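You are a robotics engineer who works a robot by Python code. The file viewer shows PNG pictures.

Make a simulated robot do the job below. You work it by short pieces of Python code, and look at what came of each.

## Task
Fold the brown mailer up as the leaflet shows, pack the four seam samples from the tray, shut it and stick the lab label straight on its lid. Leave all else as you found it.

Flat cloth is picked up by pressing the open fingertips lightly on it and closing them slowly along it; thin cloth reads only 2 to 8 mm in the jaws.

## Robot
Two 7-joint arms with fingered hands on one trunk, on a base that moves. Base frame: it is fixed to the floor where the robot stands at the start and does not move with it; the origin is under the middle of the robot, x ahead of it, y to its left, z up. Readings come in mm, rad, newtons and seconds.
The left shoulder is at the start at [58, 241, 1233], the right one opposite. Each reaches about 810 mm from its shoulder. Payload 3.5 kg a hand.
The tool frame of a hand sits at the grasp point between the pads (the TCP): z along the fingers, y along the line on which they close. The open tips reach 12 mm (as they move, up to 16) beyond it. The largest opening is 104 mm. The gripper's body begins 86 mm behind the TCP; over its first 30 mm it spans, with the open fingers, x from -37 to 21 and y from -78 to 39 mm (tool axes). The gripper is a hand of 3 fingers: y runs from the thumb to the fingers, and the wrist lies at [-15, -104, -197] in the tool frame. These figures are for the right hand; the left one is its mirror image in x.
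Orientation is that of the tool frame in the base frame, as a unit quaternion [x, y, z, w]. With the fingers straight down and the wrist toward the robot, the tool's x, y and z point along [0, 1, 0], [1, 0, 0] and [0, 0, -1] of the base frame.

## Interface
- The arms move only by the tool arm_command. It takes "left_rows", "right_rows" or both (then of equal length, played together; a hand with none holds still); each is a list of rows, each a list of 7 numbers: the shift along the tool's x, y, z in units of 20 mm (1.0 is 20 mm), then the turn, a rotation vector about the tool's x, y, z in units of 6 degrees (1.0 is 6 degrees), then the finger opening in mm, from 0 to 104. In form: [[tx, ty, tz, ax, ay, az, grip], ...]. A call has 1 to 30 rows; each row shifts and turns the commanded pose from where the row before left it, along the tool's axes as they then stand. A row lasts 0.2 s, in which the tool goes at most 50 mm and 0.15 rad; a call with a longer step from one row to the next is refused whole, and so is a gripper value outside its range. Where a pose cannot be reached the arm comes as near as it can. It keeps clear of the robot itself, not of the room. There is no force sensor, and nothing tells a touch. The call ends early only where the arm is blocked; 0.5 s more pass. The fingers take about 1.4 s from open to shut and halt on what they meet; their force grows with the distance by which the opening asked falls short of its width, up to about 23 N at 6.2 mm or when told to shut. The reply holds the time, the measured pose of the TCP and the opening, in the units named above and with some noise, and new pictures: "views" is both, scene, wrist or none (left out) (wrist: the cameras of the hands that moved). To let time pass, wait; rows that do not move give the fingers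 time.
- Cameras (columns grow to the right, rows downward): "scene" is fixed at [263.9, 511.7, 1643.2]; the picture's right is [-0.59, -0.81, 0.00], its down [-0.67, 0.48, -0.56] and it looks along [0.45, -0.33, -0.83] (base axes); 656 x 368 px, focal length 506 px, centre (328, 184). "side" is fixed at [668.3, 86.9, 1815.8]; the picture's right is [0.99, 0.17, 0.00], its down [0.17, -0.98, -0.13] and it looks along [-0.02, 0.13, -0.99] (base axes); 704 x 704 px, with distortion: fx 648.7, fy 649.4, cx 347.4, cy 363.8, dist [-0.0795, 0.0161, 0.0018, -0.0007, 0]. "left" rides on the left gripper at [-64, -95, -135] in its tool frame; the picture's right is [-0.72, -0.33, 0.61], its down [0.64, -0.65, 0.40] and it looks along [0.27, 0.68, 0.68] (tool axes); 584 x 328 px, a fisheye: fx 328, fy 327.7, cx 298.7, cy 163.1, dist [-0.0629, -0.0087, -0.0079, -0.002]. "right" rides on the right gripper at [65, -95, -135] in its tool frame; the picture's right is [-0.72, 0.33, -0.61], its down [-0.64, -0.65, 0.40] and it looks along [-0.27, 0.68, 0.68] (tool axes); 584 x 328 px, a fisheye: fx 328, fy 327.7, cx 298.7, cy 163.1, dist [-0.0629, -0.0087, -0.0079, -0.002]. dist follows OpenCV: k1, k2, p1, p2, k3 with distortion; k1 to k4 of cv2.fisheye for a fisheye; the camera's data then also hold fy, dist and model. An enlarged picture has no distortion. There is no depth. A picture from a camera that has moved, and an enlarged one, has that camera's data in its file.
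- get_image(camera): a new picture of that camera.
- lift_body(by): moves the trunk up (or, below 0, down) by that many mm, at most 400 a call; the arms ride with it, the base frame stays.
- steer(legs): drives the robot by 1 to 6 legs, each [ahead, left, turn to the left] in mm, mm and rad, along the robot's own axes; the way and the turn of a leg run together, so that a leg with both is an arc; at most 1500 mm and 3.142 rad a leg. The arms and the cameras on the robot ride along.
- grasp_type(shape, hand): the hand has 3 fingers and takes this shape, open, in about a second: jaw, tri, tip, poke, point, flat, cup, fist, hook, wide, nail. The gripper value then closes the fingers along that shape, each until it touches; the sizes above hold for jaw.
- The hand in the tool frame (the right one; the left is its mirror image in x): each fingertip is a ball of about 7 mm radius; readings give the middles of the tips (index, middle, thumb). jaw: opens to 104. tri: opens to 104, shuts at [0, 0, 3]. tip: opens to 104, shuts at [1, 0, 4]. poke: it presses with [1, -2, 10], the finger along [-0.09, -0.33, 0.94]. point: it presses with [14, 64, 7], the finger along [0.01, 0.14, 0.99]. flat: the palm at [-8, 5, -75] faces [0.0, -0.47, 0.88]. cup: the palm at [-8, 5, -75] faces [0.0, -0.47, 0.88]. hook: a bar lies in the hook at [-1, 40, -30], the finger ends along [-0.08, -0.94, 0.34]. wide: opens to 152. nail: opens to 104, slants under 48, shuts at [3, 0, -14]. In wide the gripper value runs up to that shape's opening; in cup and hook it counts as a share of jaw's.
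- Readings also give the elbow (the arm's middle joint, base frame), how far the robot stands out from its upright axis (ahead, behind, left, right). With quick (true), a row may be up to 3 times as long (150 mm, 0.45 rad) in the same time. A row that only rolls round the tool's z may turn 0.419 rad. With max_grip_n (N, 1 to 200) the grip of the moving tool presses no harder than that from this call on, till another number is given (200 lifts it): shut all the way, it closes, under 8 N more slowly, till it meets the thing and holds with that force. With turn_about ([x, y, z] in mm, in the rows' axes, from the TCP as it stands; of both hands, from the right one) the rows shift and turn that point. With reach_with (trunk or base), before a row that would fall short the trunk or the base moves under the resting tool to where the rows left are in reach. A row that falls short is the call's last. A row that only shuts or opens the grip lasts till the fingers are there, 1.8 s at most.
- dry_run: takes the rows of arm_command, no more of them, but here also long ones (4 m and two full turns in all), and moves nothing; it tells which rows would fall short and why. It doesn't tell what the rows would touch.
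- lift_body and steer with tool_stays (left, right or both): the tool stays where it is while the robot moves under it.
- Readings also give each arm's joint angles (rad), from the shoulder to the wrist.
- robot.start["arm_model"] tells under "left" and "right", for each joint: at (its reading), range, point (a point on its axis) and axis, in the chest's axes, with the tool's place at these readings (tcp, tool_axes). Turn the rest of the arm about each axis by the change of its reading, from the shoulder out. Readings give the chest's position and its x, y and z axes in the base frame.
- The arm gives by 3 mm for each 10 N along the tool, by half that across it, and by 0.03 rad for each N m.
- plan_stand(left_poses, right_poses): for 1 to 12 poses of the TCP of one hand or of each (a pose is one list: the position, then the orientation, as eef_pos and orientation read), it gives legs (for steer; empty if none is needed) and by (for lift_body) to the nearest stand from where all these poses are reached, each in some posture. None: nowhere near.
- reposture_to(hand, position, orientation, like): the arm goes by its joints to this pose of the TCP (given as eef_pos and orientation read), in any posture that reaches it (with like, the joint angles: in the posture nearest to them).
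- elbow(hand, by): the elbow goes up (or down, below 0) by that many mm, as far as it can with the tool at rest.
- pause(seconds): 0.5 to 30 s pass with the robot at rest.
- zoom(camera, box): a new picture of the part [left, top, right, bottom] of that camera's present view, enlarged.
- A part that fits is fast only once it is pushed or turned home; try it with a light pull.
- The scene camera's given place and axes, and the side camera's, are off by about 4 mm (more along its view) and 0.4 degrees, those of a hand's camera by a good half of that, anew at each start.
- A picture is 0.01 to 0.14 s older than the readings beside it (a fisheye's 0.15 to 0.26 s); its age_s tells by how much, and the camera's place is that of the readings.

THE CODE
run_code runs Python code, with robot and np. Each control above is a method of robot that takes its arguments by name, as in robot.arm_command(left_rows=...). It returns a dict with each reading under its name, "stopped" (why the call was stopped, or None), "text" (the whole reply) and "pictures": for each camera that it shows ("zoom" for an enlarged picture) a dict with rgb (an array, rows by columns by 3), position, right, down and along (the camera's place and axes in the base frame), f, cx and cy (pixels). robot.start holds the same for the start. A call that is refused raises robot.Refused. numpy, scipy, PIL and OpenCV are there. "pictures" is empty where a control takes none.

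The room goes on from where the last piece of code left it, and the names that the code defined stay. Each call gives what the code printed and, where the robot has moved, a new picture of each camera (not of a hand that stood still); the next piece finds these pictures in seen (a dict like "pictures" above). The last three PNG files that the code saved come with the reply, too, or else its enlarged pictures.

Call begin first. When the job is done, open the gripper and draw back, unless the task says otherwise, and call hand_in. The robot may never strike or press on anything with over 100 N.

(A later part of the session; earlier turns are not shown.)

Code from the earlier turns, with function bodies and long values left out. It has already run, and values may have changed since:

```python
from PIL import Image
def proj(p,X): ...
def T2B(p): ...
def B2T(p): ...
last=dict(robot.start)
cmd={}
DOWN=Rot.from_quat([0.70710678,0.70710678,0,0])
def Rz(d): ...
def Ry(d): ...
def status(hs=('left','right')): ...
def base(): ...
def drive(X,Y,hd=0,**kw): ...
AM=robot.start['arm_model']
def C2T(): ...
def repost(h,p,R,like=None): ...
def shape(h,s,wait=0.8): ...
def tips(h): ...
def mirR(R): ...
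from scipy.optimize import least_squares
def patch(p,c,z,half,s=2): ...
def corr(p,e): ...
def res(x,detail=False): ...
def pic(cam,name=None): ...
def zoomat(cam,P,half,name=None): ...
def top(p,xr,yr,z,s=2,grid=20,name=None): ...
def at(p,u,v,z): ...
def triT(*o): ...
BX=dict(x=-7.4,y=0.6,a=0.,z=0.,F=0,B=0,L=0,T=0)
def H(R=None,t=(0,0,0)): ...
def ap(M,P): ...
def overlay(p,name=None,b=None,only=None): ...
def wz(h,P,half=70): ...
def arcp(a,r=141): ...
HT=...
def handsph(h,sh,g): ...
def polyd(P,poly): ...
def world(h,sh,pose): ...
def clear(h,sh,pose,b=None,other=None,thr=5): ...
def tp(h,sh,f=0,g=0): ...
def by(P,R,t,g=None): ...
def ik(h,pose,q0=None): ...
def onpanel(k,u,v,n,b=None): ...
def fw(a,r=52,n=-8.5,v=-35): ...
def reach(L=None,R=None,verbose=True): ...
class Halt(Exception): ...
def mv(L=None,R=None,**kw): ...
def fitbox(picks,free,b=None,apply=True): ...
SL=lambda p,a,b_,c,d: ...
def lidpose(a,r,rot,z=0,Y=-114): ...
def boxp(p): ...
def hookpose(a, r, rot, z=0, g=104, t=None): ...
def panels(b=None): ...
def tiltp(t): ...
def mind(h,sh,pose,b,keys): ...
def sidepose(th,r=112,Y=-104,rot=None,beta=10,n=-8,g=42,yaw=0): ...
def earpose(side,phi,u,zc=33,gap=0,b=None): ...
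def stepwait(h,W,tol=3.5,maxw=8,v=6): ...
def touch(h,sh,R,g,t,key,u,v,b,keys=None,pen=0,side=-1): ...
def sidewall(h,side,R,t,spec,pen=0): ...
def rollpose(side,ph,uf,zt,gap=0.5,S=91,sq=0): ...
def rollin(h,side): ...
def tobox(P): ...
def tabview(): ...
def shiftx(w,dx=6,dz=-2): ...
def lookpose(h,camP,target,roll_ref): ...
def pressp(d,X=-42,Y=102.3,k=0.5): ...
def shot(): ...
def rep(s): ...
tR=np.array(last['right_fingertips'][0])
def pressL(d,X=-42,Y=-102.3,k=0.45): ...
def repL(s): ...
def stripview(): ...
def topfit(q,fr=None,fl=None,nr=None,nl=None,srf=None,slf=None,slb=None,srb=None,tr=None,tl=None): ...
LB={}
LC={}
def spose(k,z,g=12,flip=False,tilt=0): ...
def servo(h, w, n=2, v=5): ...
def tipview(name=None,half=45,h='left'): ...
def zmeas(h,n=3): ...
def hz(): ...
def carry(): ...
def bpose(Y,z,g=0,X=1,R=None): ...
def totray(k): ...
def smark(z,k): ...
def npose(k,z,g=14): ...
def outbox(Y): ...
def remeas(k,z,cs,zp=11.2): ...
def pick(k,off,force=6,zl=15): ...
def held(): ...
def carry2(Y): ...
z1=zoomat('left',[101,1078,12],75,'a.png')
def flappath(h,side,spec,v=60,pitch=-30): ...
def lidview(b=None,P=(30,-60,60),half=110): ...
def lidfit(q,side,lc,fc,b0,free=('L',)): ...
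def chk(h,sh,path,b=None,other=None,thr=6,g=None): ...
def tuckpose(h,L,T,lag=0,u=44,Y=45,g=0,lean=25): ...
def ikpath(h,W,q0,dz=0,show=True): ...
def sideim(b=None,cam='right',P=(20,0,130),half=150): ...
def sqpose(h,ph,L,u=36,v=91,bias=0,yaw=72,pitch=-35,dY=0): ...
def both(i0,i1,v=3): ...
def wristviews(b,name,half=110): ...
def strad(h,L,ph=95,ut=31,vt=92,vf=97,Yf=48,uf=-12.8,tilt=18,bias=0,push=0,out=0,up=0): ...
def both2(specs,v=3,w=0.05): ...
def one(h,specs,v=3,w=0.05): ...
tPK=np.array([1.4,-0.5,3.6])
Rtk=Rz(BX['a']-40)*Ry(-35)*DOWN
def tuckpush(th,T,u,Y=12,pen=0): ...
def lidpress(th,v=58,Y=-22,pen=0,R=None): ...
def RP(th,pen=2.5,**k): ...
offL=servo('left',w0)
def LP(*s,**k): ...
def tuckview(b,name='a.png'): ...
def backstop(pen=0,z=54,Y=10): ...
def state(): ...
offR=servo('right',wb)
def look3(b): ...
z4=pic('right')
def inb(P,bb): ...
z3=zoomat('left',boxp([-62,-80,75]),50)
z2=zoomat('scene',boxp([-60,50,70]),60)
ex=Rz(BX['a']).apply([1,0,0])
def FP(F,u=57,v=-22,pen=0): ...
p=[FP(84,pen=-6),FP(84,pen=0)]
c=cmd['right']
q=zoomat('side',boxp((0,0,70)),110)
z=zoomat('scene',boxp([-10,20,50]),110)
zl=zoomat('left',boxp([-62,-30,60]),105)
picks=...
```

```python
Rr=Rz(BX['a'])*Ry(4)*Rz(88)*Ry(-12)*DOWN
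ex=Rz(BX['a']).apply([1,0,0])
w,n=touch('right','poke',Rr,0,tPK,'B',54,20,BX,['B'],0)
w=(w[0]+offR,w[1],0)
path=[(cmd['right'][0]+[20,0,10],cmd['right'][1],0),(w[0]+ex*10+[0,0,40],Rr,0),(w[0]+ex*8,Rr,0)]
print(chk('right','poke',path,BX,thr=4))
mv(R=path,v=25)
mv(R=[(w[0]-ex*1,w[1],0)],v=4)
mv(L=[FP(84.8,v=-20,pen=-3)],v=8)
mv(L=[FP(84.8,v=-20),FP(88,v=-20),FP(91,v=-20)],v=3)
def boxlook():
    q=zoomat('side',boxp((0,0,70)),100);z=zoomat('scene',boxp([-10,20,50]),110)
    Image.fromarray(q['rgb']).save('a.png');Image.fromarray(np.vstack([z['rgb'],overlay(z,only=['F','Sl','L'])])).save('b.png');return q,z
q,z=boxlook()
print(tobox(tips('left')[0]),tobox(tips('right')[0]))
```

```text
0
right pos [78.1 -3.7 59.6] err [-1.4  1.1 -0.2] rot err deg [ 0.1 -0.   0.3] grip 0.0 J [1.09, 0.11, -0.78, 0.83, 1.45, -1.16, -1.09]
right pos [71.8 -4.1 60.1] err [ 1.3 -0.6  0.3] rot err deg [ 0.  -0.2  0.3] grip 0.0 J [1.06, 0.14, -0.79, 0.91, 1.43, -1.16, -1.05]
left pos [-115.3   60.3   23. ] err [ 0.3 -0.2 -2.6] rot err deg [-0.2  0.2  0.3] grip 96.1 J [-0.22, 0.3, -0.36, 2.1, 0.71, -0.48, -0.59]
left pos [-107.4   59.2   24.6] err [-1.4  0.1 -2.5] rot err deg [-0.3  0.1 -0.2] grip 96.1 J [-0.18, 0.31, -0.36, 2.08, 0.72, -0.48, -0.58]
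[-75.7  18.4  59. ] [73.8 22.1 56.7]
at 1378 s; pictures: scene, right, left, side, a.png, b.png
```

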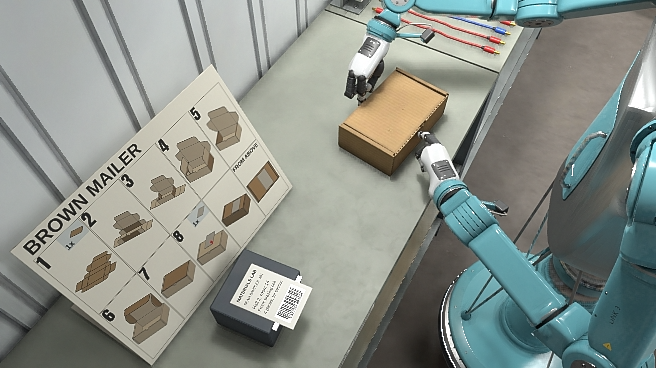

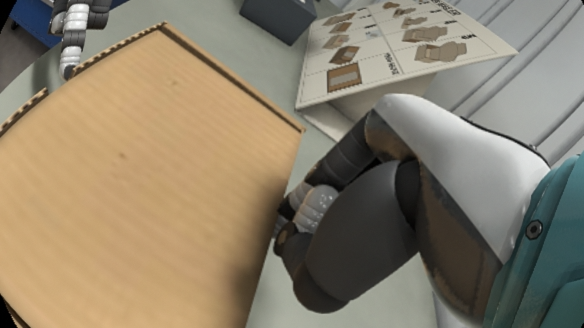

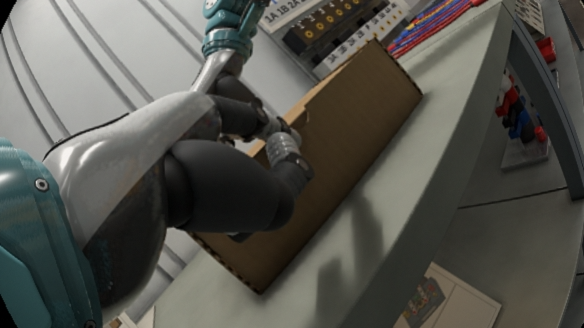

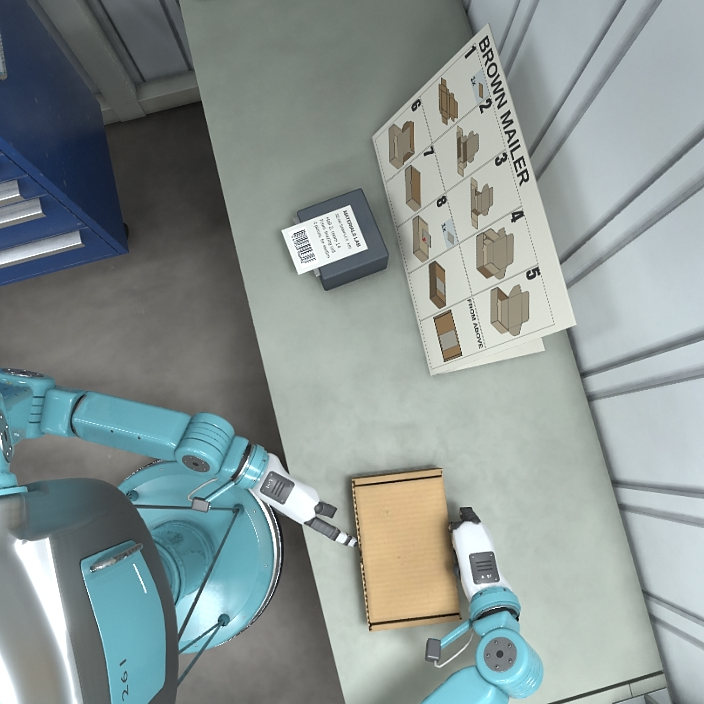

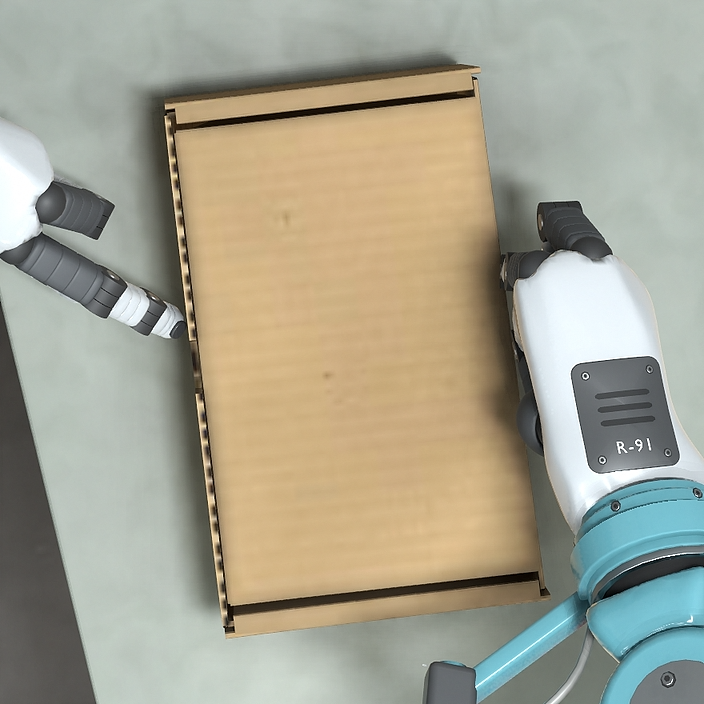

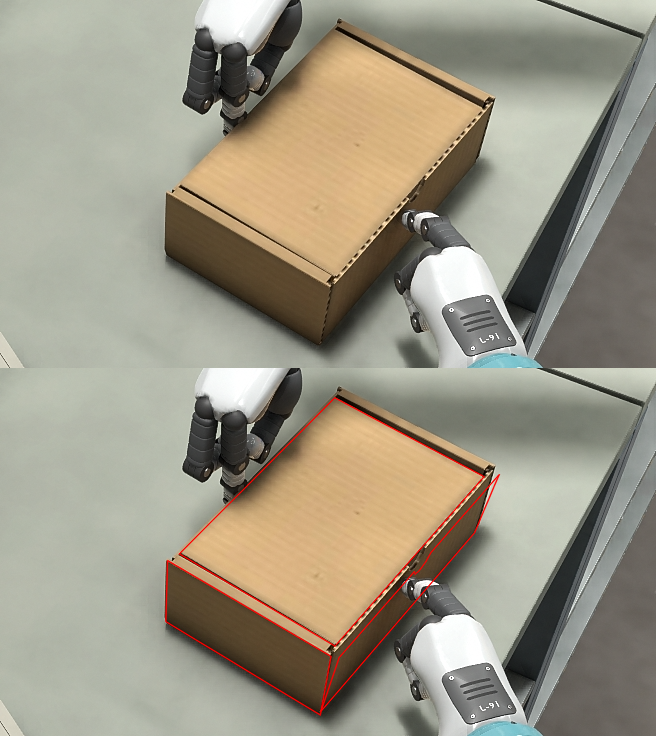

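```python
mv(L=[FP(92,v=-20)],v=2)
robot.pause(seconds=5)
c=cmd['left'];mv(L=[(c[0]-ex*10,c[1],104)],v=2)
c=cmd['left'];d=cmd['right'];mv(L=[(c[0]-ex*20+[0,0,10],c[1],104)],R=[(d[0]+ex*10,d[1],0)],v=10)
robot.pause(seconds=3)
q,z=boxlook()
```

```text
left pos [-107.1   58.6   24.7] err [-2.1 -0.3 -2.5] rot err deg [-0.   0.1 -0.5] grip 96.1 J [-0.18, 0.31, -0.36, 2.08, 0.72, -0.49, -0.58]
left pos [-114.4   62.8   25.2] err [ 0.4  2.5 -2. ] rot err deg [-0.2  0.3  0.1] grip 95.8 J [-0.21, 0.31, -0.36, 2.1, 0.71, -0.48, -0.58]
left pos [-133.5   65.    35.3] err [ 1.2  1.9 -1.9] rot err deg [-0.2  0.3  0.3] grip 0.1 J [-0.28, 0.32, -0.34, 2.19, 0.68, -0.5, -0.56]
right pos [81.  -3.8 58.8] err [ 0.5  1.  -1. ] rot err deg [ 0.2 -0.2  0.3] grip 0.0 J [1.09, 0.11, -0.78, 0.81, 1.44, -1.16, -1.1]
at 1390 s; pictures: scene, right, left, side, a.png, b.png
```

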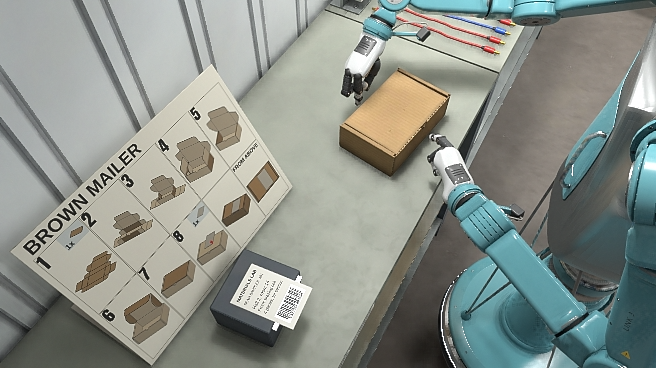

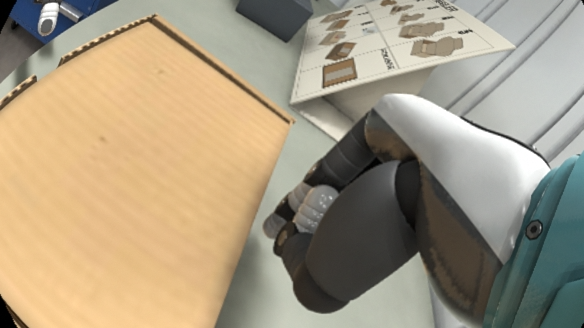

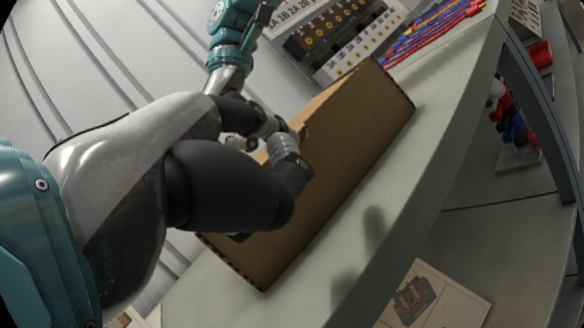

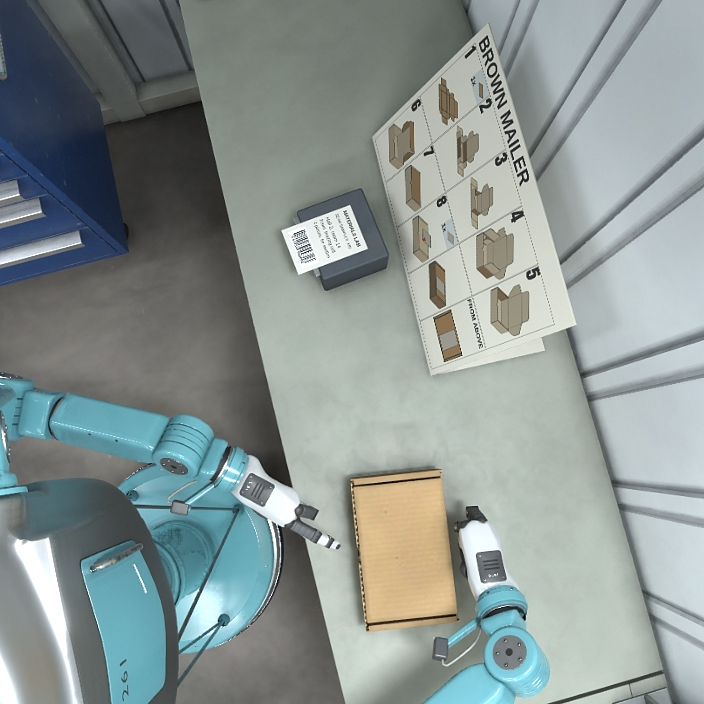

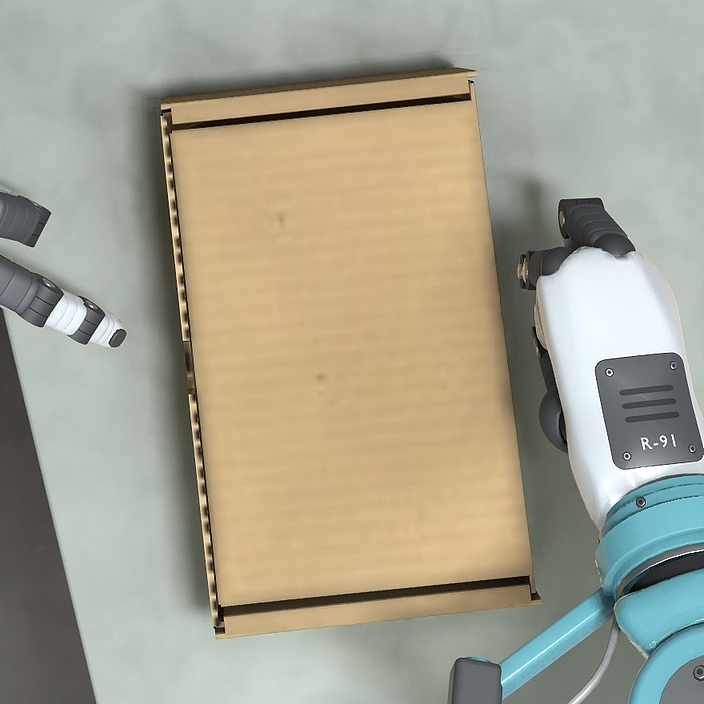

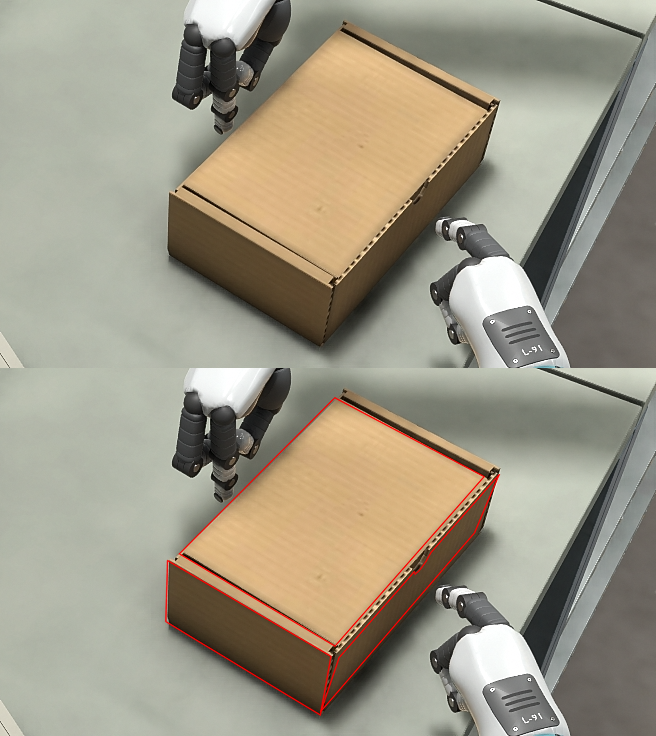

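```python
d=cmd['right'];c=cmd['left']
mv(R=[(d[0]+[0,0,60],d[1],0),(d[0]+[-60,-120,130],d[1],0)],L=[(c[0]+[-10,0,60],c[1],104),(c[0]+[-10,100,140],c[1],104)],v=35)
z1=robot.zoom(camera='scene',box=[170,150,300,270])['pictures']['zoom']['rgb']
z2=robot.zoom(camera='side',box=[390,200,500,380])['pictures']['zoom']['rgb']
z3=robot.zoom(camera='scene',box=[195,235,325,355])['pictures']['zoom']['rgb']
z4=robot.zoom(camera='side',box=[270,175,400,305])['pictures']['zoom']['rgb']
print(z1.shape,z2.shape,z3.shape,z4.shape)
Image.fromarray(z1).resize((z1.shape[1]*2,z1.shape[0]*2),Image.LANCZOS).save('a.png');Image.fromarray(np.rot90(z2)).save('b.png');Image.fromarray(z4).save('c.png')
print(type(LB),len(LB))
```

```text
left hand would fall short: row 2 (row 2: joint 4 at its end (1 is at the shoulder); short by 75.0 mm and 0.0 rad; the last pose is in reach with the trunk moved by 50.0 mm; with reach_with the robot looks for a place from which the rows are in reach)
Traceback (most recent call last):
  File "code226", line 2, in <module>
    mv(R=[(d[0]+[0,0,60],d[1],0),(d[0]+[-60,-120,130],d[1],0)],L=[(c[0]+[-10,0,60],c[1],104),(c[0]+[-10,100,140],c[1],104)],v=35)
    ~~^^^^^^^^^^^^^^^^^^^^^^^^^^^^^^^^^^^^^^^^^^^^^^^^^^^^^^^^^^^^^^^^^^^^^^^^^^^^^^^^^^^^^^^^^^^^^^^^^^^^^^^^^^^^^^^^^^^^^^^^^^^
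  File "code32", line 19, in mv
    if not reach(L,R): raise Halt('not in reach')
                       ^^^^^^^^^^^^^^^^^^^^^^^^^^
Halt: not in reach
at 1390 s; pictures: scene, side
```

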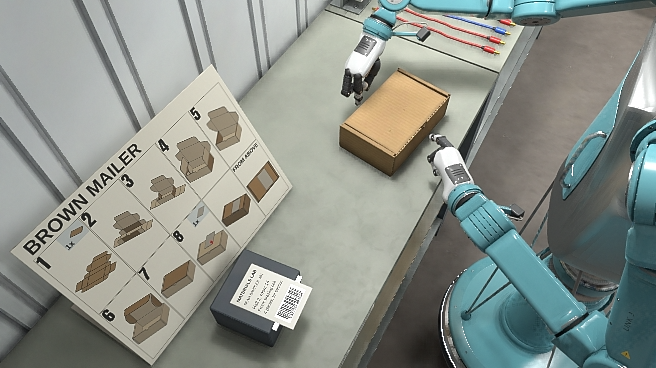

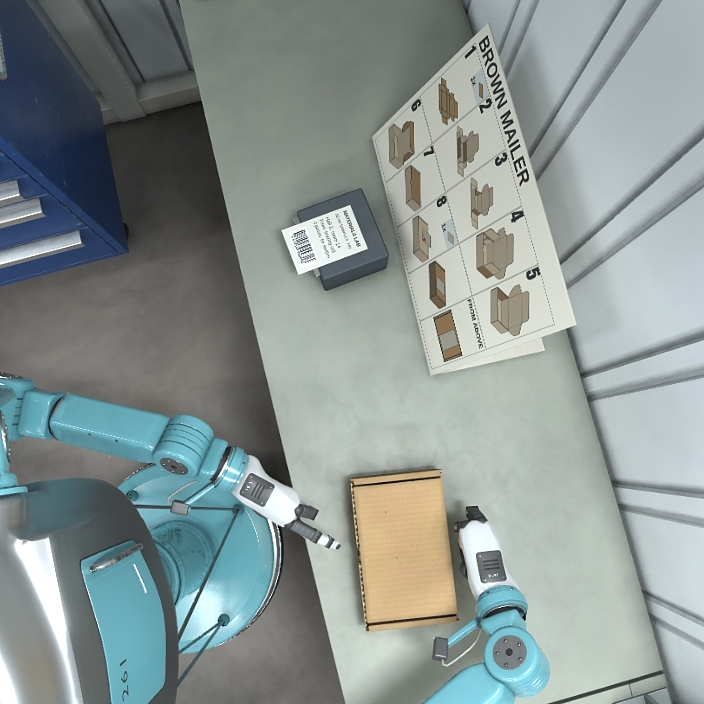

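```python
d=cmd['right'];c=cmd['left']
mv(R=[(d[0]+[0,0,60],d[1],0),(d[0]+[-60,-120,130],d[1],0)],v=35)
z1=robot.zoom(camera='scene',box=[170,150,300,270])['pictures']['zoom']['rgb']
z2=robot.zoom(camera='side',box=[390,200,500,380])['pictures']['zoom']['rgb']
z3=robot.zoom(camera='scene',box=[195,235,325,355])['pictures']['zoom']['rgb']
z4=robot.zoom(camera='side',box=[270,175,400,305])['pictures']['zoom']['rgb']
print(z1.shape,z2.shape,z3.shape,z4.shape)
Image.fromarray(np.vstack([z1,z3])).resize((z1.shape[1]*3//2,z1.shape[0]*3),Image.LANCZOS).save('a.png');Image.fromarray(np.rot90(z2)).save('b.png');Image.fromarray(z4).save('c.png')
print(type(LB),len(LB))
```

```text
right pos [  19.6 -124.2  189.3] err [-0.9  0.7 -0.5] rot err deg [ 0.2 -0.1  0.2] grip 0.0 J [1.03, 0.57, -0.65, 1.52, 1.59, -1.41, -0.74]
(368, 656, 3) (704, 704, 3) (368, 656, 3) (704, 704, 3)
<class 'dict'> 4
at 1391 s; pictures: scene, right, side, a.png, b.png, c.png
```

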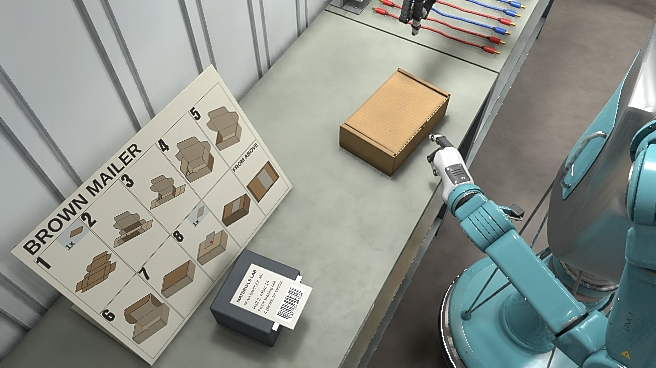

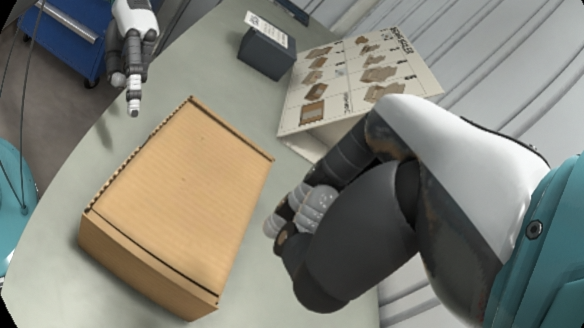

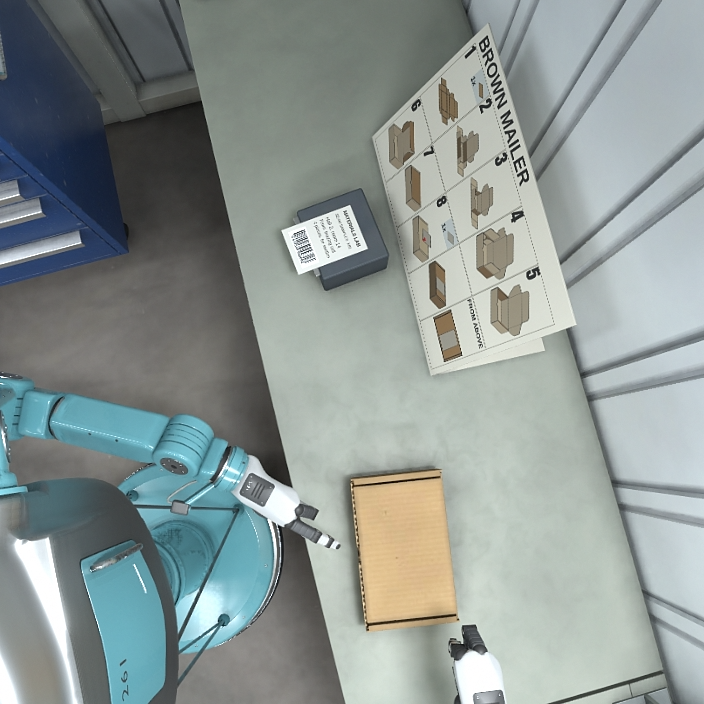

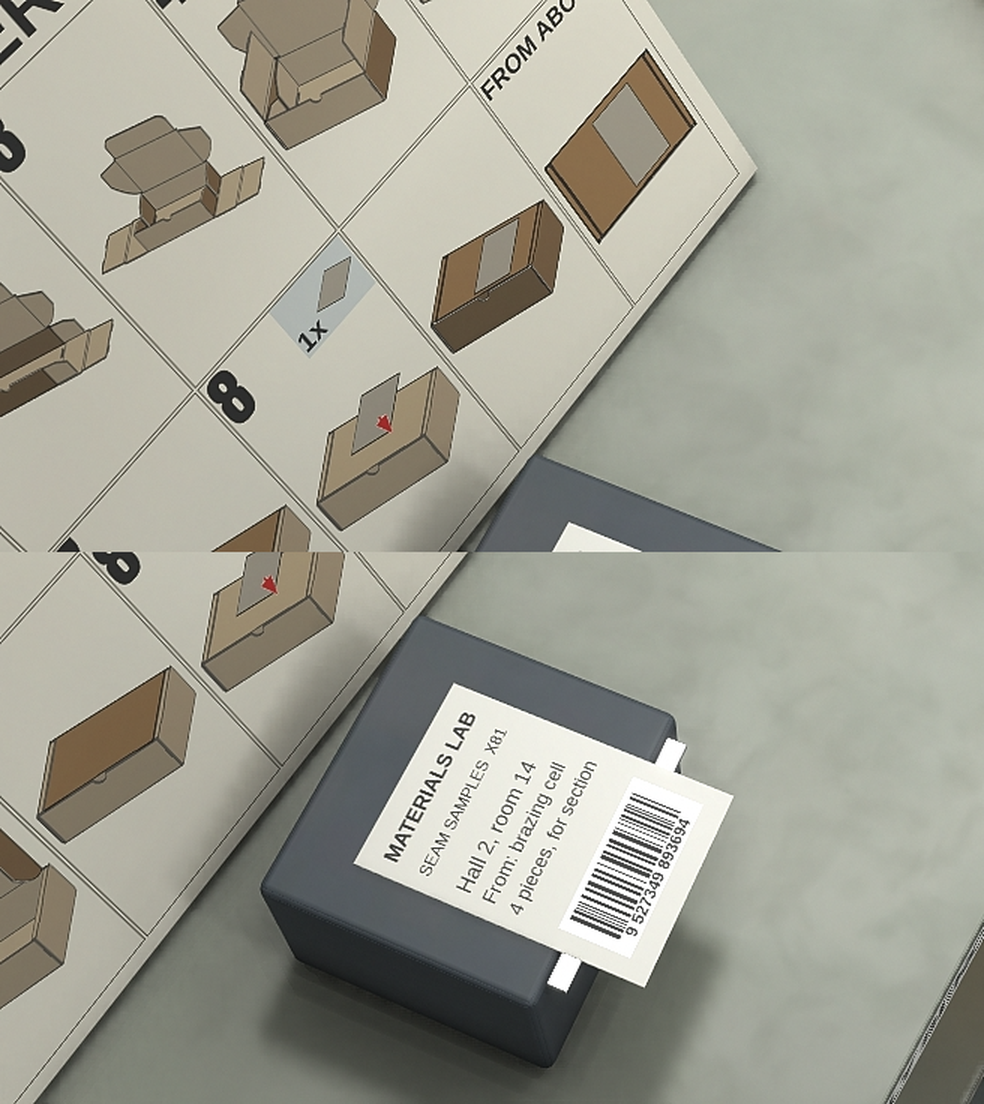

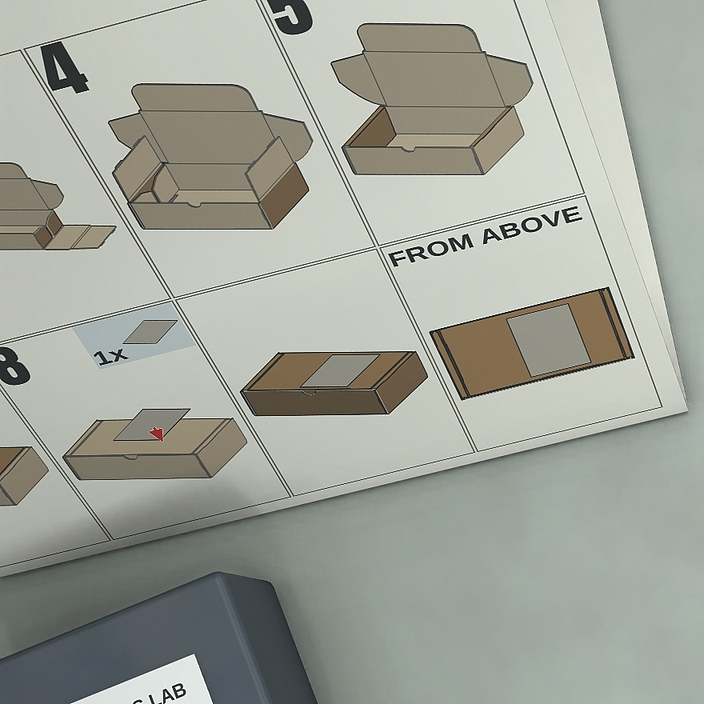

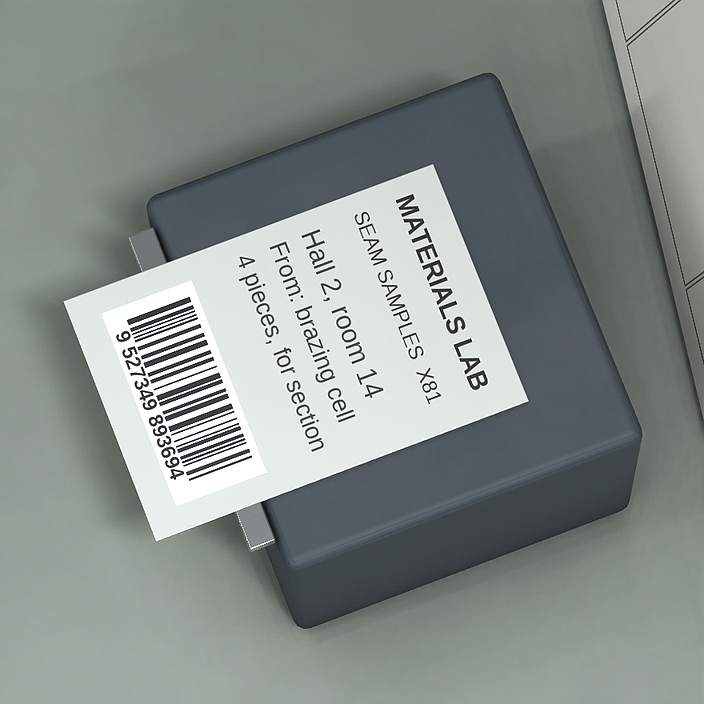

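```python
import cv2
za=robot.zoom(camera='side',box=[420,300,480,372])['pictures']['zoom']['rgb']
zb=robot.zoom(camera='scene',box=[235,155,295,210])['pictures']['zoom']['rgb']
Image.fromarray(np.rot90(za)).save('a.png');Image.fromarray(zb).resize((1312,736),Image.LANCZOS).save('b.png')
```

```text
at 1391 s; pictures: a.png, b.png
```

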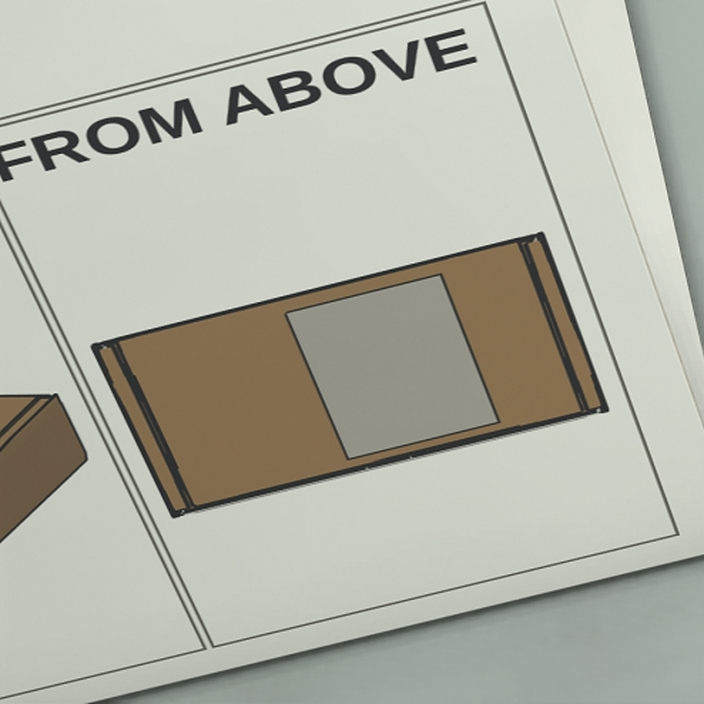

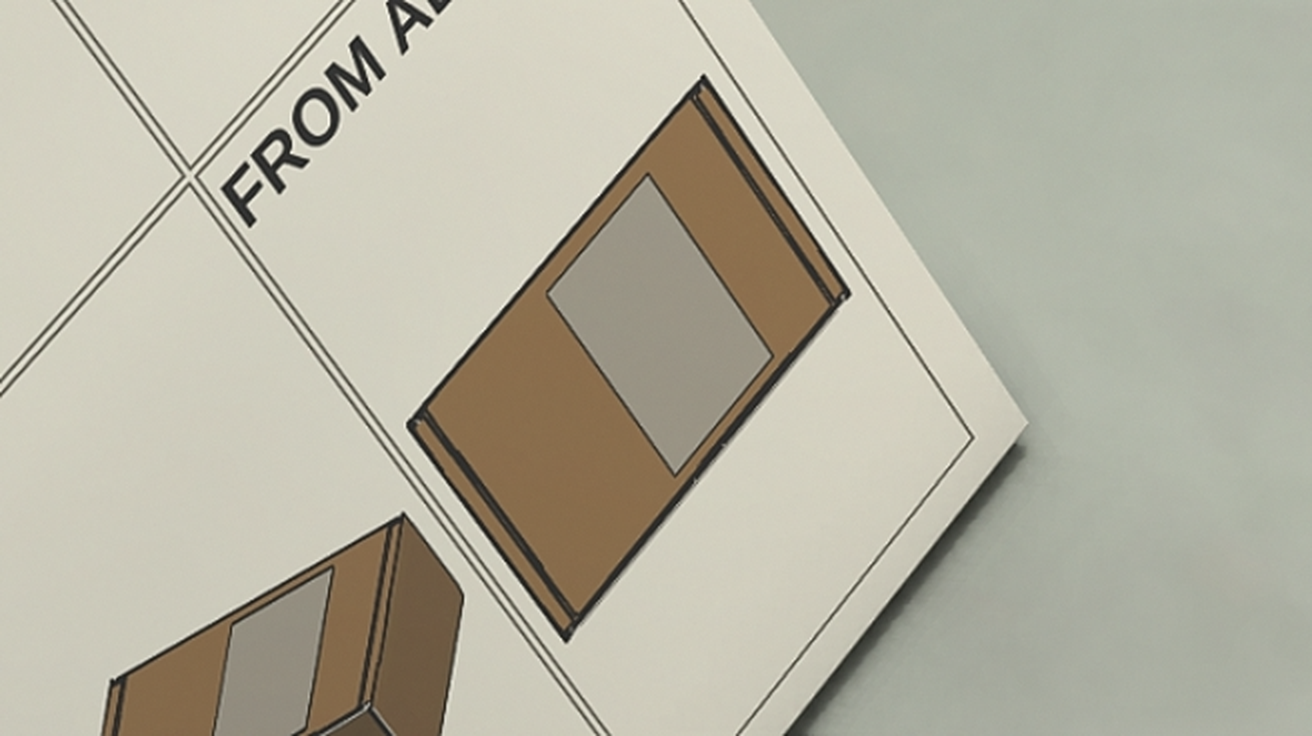

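```python
dst=np.float32([[68.2,109.2],[68.2,-109.2],[-68.2,-109.2],[-68.2,109.2]])
for src,lab in [([[93,346],[542,234],[607,411],[174,517]],[[286,314],[441,275],[499,422],[349,459]]),([[408,424],[704,76],[849,294],[567,640]],[[547,294],[649,174],[773,355],[675,476]])]:
    Hm=cv2.getPerspectiveTransform(np.float32(src),dst)
    P=cv2.perspectiveTransform(np.float32(lab)[None],Hm)[0];print(P.round(1).tolist(),P.mean(0))
print(LC)
```

```text
[[57.099998474121094, 17.799999237060547], [57.400001525878906, -57.79999923706055], [-56.900001525878906, -57.900001525878906], [-57.0, 17.399999618530273]] [  0.2 -20.1]
[[57.0, 18.100000381469727], [56.900001525878906, -57.900001525878906], [-56.900001525878906, -58.20000076293945], [-57.29999923706055, 18.299999237060547]] [ -0.1 -19.9]
{'FL': array([-70.5, 497.3,  74.5]), 'FR': array([-61. , 421.5,  74. ]), 'BL': array([ 40.3, 512.5,  78.5]), 'BR': array([ 51.3, 436.1,  75.9])}
at 1391 s; pictures: none, as the robot has not moved
```

```python
print('start',B2T([0,0,780]),base(),C2T()[0])
print(np.round(AM['left']['range'],2).tolist(),np.round(AM['right']['range'],2).tolist())
print({k:np.array(v).round().tolist() for k,v in HT['jaw'].items()})
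FWD=Ry(-90)*DOWN
print(FWD.apply(np.eye(3)))
rng=np.random.default_rng(0)
def bestik(h,pose,bx,by_,dz,n=14):
    (x,y),hd=base();lo,hi=np.array(AM[h]['range']).T;out=[]
    p=pose[0]-[bx-x,by_-y,dz]
    for i in range(n):
        q,e=ik(h,(p,pose[1]),lo+(hi-lo)*rng.uniform(.15,.85,7))
        if e<2: out.append((float(np.minimum(q-lo,hi-q).min()),q))
    out.sort(key=lambda a:-a[0]);return [(round(a,2),q.round(2).tolist()) for a,q in out[:2]]
for name,R0 in (('thumb down',FWD),('thumb up',FWD*Rz(180))):
  for bx in (-600,-720):
    for dz in (0,-120):
        print(name,bx,dz,bestik('left',(np.array([-55,461,75.]),Rz(7.6)*R0),bx,200,dz))
```

```text
start [-694.8  334.7    0. ] (array([-500.8,    7.7]), np.float64(-0.781185335089307)) [-452.6    3.8  414.1]
[[-1.15, 2.97], [-0.4, 2.57], [-2.57, 2.57], [0.03, 2.51], [-2.86, 2.86], [-2.01, 2.01], [-3.0, 3.0]] [[-1.15, 2.97], [-0.4, 2.57], [-2.57, 2.57], [0.03, 2.51], [-2.86, 2.86], [-2.01, 2.01], [-3.0, 3.0]]
{0: [[[23.0, -34.0], [14.0, -9.0], [6.0, 4.0]], [[34.0, -29.0], [20.0, -5.0], [5.0, 4.0]], [[-25.0, -48.0], [-14.0, -16.0], [-6.0, 3.0]]], 25: [[[38.0, -34.0], [30.0, -9.0], [20.0, 4.0]], [[47.0, -32.0], [36.0, -5.0], [20.0, 4.0]], [[-36.0, -50.0], [-30.0, -16.0], [-20.0, 3.0]]], 60: [[[46.0, -36.0], [45.0, -10.0], [37.0, 4.0]], [[58.0, -36.0], [52.0, -8.0], [38.0, 4.0]], [[-42.0, -52.0], [-44.0, -17.0], [-38.0, 4.0]]], 104: [[[46.0, -36.0], [55.0, -11.0], [58.0, 3.0]], [[64.0, -41.0], [66.0, -12.0], [59.0, 4.0]], [[-42.0, -52.0], [-54.0, -19.0], [-60.0, 2.0]]]}
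[[ 0.  1.  0.]
 [ 0.  0.  1.]
 [ 1.  0. -0.]]
thumb down -600 0 [(0.41, [0.58, 0.56, -1.34, 1.13, -1.68, -1.6, 2.51]), (0.36, [0.63, 0.57, -1.44, 1.13, -1.61, -1.64, 2.51])]
thumb down -600 -120 [(0.8, [0.13, 0.46, -0.43, 1.71, 1.01, 0.9, -0.78]), (0.75, [0.08, 0.35, -0.3, 1.71, 0.84, 0.79, -0.68])]
thumb down -720 0 []
thumb down -720 -120 [(0.89, [0.7, 0.51, -0.92, 1.2, 1.35, 1.11, -0.71]), (0.83, [0.59, 0.42, -0.68, 1.2, 1.14, 0.99, -0.66])]
thumb up -600 0 [(0.53, [0.39, 0.71, -0.76, 1.99, -0.13, -1.15, -2.01]), (0.53, [0.61, 0.83, -1.06, 1.99, -0.09, -1.18, -1.78])]
thumb up -600 -120 [(0.27, [1.55, 0.99, -1.82, 2.25, 0.3, -1.33, -1.45]), (0.27, [1.43, 1.0, -1.69, 2.25, 0.29, -1.35, -1.52])]
thumb up -720 0 [(1.01, [0.85, 0.62, -1.05, 1.5, 0.07, -0.96, -1.95]), (1.01, [1.04, 0.67, -1.35, 1.5, 0.12, -0.95, -1.74])]
thumb up -720 -120 [(0.77, [1.2, 0.77, -1.24, 1.75, 0.36, -1.18, -1.92]), (0.77, [1.26, 0.78, -1.32, 1.75, 0.38, -1.16, -1.87])]
at 1391 s; pictures: none, as the robot has not moved
```

```python
c=cmd['left'];mv(L=[(c[0]+[0,0,50],c[1],104)],v=30)
drive(-700,8,-0.8)
shape('left','jaw')
status()
RL=Rz(7.6)*FWD*Rz(180)
for by_ in (150,220):
    print(by_,bestik('left',(np.array([-55,461,75.]),RL),-700,by_,0))
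```

```text
left pos [-133.    65.4   85.1] err [ 1.7  2.3 -2.1] rot err deg [-0.2  0.3  0.3] grip 0.1 J [-0.28, 0.27, -0.29, 2.35, 0.6, -0.69, -0.47]
None (array([-698.2,    2.8]), np.float64(-0.3801148784977335))
left pos [-331.7   65.9   86.1] err [-0.8 -1.   0.7] rot err deg [0.1 0.  0. ] grip 96.7 J [-0.28, 0.27, -0.29, 2.35, 0.6, -0.68, -0.47]
right pos [-175.9 -125.2  188. ] err [ 0.1 -0.  -1.4] rot err deg [0. 0. 0.] grip 0.0 J [1.04, 0.56, -0.65, 1.51, 1.59, -1.41, -0.75]
150 [(0.93, [0.86, 0.78, -1.13, 1.59, 0.11, -0.9, -1.88]), (0.86, [0.65, 0.67, -0.78, 1.59, 0.08, -0.92, -2.14])]
220 [(0.93, [0.85, 0.61, -1.11, 1.58, 0.03, -1.05, -1.88]), (0.93, [1.07, 0.67, -1.44, 1.58, 0.1, -1.03, -1.65])]
at 1397 s; pictures: scene, right, left, side
```

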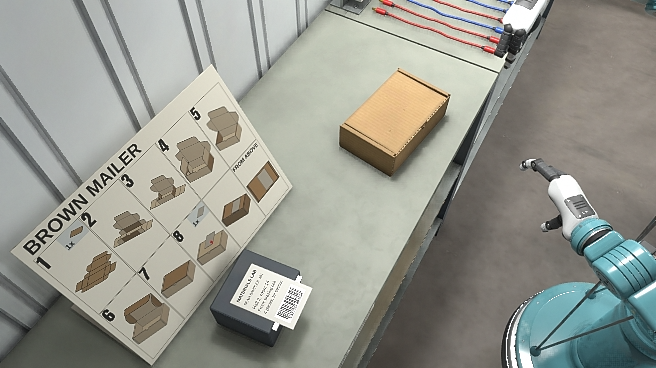

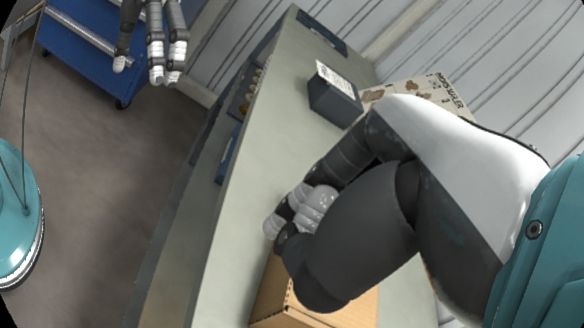

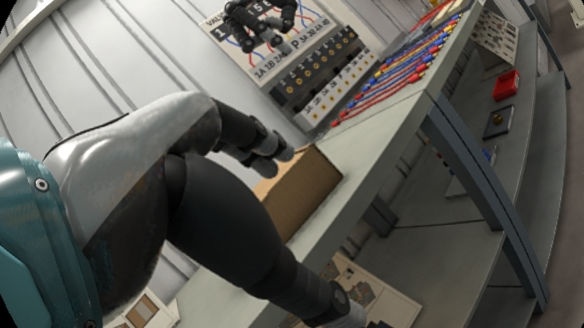

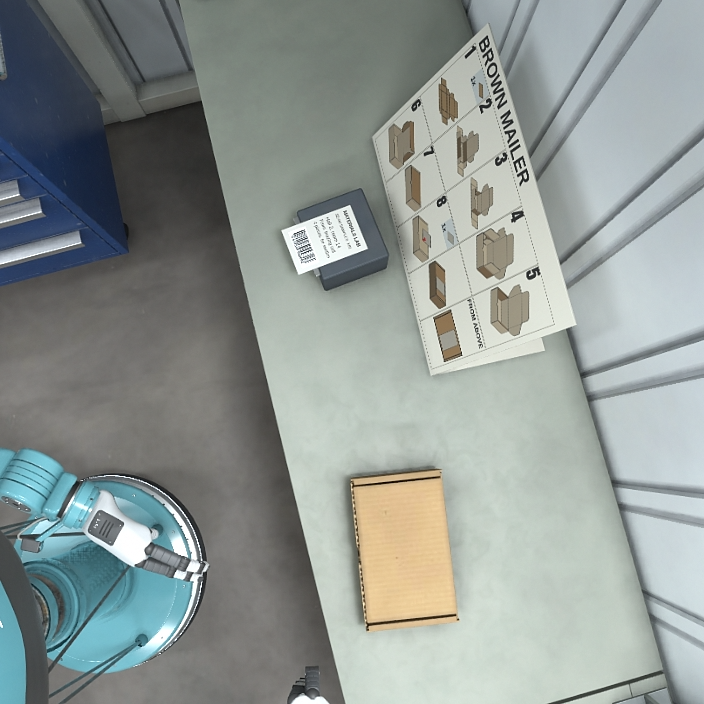

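```python
c=cmd['left']
mv(L=[(np.array([-230,170,170.]),c[1],104)],v=40)
tgt=np.array([-170,260,170.])
print(bestik('left',(tgt,RL),*base()[0],0))
q,e=ik('left',(tgt,RL),[0.7,0.6,-0.9,2.0,0.0,-1.0,-1.9]);print(q.round(2),e)
repost('left',tgt,RL,like=q)
```

```text
left pos [-230.3  169.   169.7] err [-0.3 -1.  -0.3] rot err deg [ 0.   0.1 -0.2] grip 96.7 J [0.11, 0.54, -0.03, 2.25, 1.02, -0.9, -0.34]
[(0.25, [0.61, 0.84, -0.84, 2.26, 0.07, -1.44, -1.97]), (0.25, [0.28, 0.44, -0.36, 2.26, -0.06, -1.45, -2.49])]
[ 0.6  0.8 -0.9  2.3  0.1 -1.4 -1.9] 0.014515115314958995
left pos [-169.5  260.6  169.9] err [ 0.5  0.6 -0.1] rot err deg [ 0.3 -0.1 -0.1] grip 96.7 J [0.66, 0.87, -0.91, 2.26, 0.08, -1.44, -1.93]
at 1406 s; pictures: scene, left, side
```

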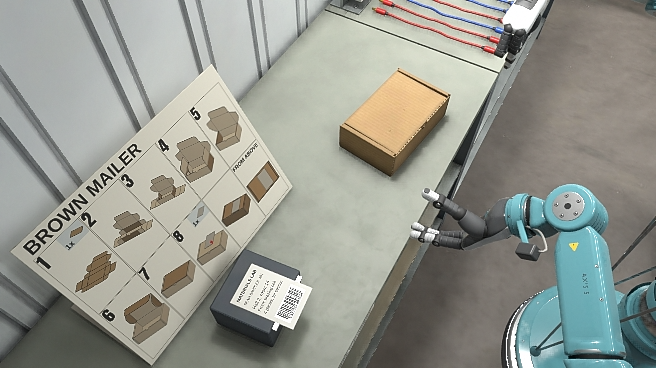

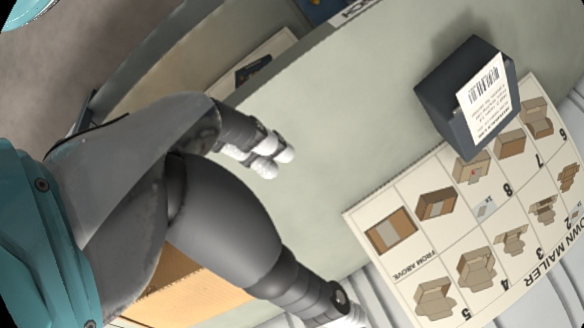

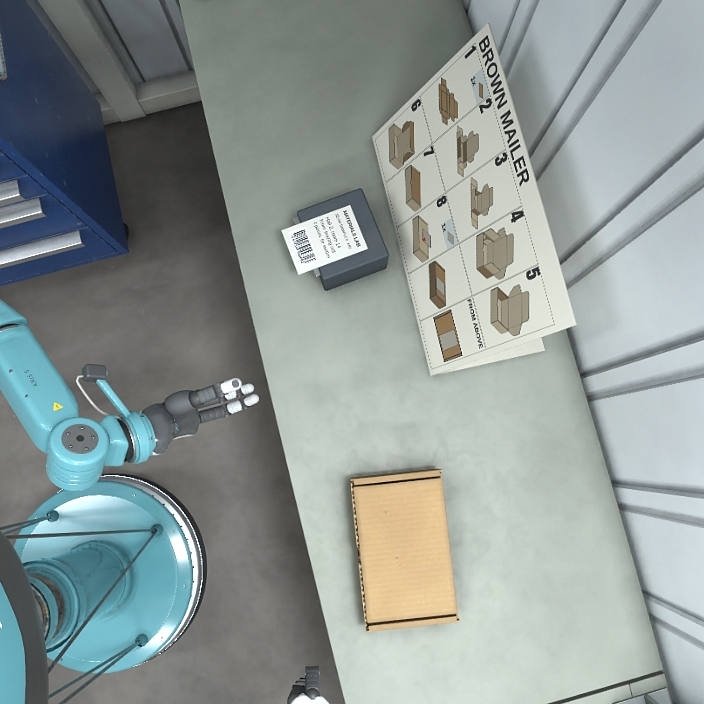

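```python
print([ (k,v) for k,v in last.items() if 'elbow' in k or 'out' in k])
print(B2T(last['left_elbow']) if 'left_elbow' in last else None)
drive(-698,160,-0.4)
ul=Rz(7.6).apply([1,0,0]);LF=(LC['FL']+LC['FR'])/2
mv(L=[(LF-ul*60+[0,0,30],RL,36)],v=40)
mv(L=[(LF-ul*40+[0,0,0],RL,36)],v=20)
print(tips('left'))
zl=zoomat('left',LF+ul*30,75)
Image.fromarray(zl['rgb']).save('a.png')
```

```text
[('left_elbow', [122.9, 188.2, 1017.1]), ('right_elbow', [547.6, -546.7, 1048.2]), ('stands out', [581.0, 240.0, 529.0, 464.0]), ("left joints allow a turn about the tool's z of", [4.712, -0.873]), ('left hand out of reach, approached as far as the arm can', 'row 1'), ("right joints allow a turn about the tool's z of", [3.665, -2.094])]
[-506.5  457.4  237.1]
None (array([-694.3,  158.6]), np.float64(-0.4374106580108159))
left pos [-125.2  449.1  104.2] err [-0.  -2.4 -0.1] rot err deg [ 0.  -0.1  0. ] grip 35.6 J [0.62, 0.85, -0.93, 1.96, 0.03, -1.14, -1.91]
left pos [-105.9  451.5   72.9] err [-0.5 -2.6 -1.4] rot err deg [ 0.  -0.2  0.1] grip 35.0 J [0.63, 0.79, -0.95, 1.81, -0.01, -1.03, -1.91]
[[-102.9  458.3   47. ]
 [-100.8  441.5   48. ]
 [-103.2  452.4   99.7]]
at 1413 s; pictures: scene, right, left, side, a.png
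```

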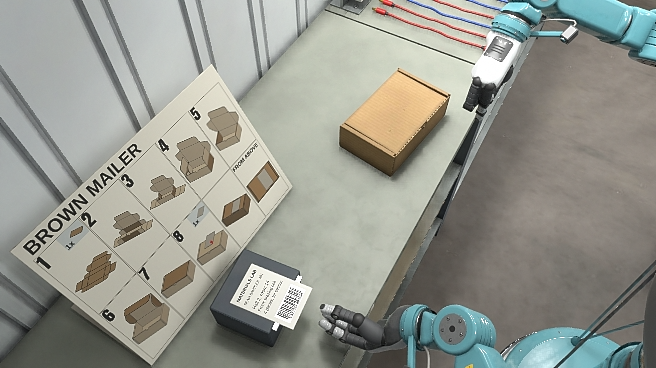

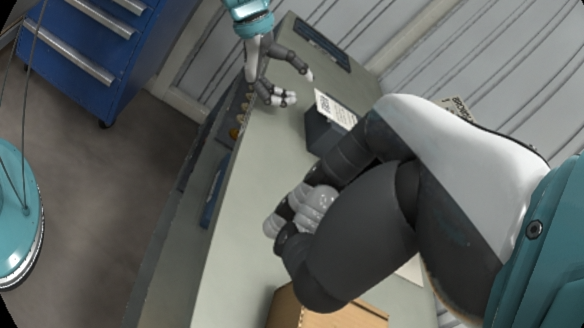

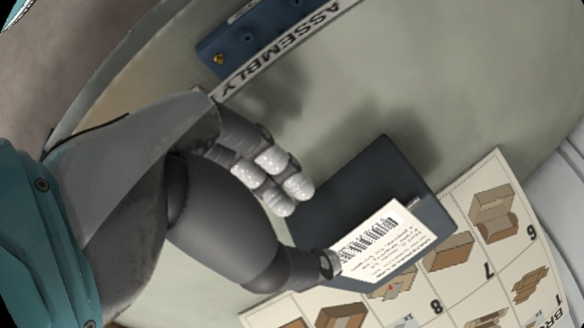

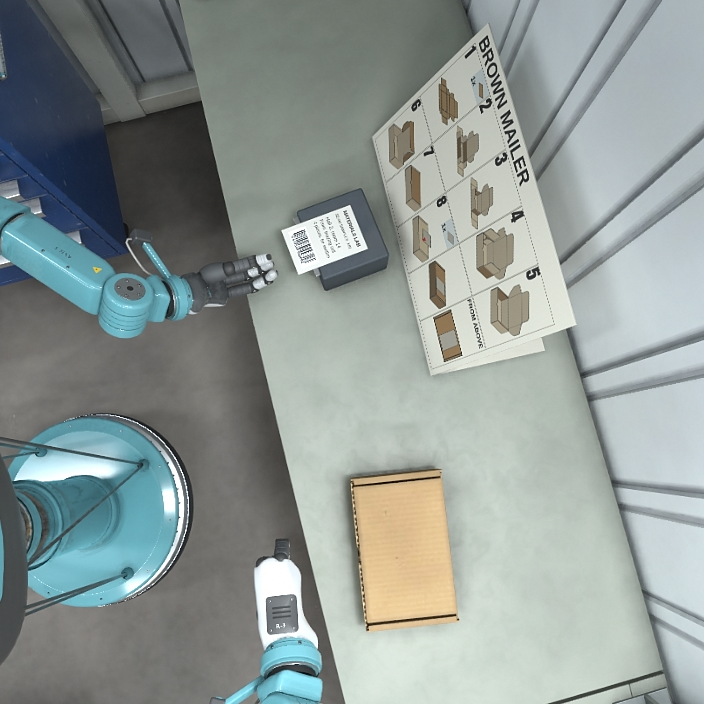

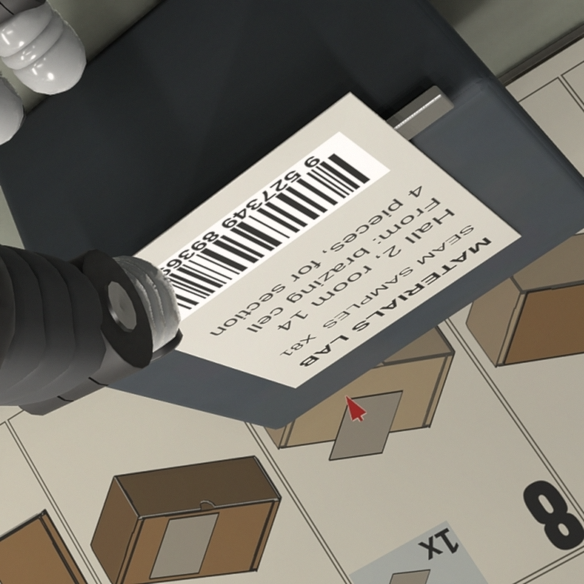

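```python
q=zoomat('side',LF+ul*30,70);zs=zoomat('scene',LF+ul*30,80)
Image.fromarray(q['rgb']).save('a.png');Image.fromarray(zs['rgb']).save('b.png')
def labpts(x,Lx=113,W=76): 
    R=Rz(x[3]);return {k:np.array(x[:3])+R.apply(v) for k,v in {'FL':(0,W/2,0),'FR':(0,-W/2,0),'BL':(Lx,W/2,0),'BR':(Lx,-W/2,0)}.items()}
obs={'FL':(349,92),'BL':(519,237),'BR':(296,387)}
for Lx in (112,114):
    f=lambda x:np.concatenate([proj(zl,T2B(labpts(x,Lx)[k]))[0]-obs[k] for k in obs])
    s=least_squares(f,[*LF,7.6]);print(Lx,s.x.round(1),s.fun.round(1))
print(LF)
```

```text
112 [-63.2 461.7  72.7   7.3] [ 1.   2.4  1.5 -3.6 -3.1  0.3]
114 [-62.3 461.7  71.9   7.1] [ 0.6  1.4  1.  -2.1 -1.9  0.1]
[-65.7 459.4  74.3]
at 1413 s; pictures: a.png, b.png
```

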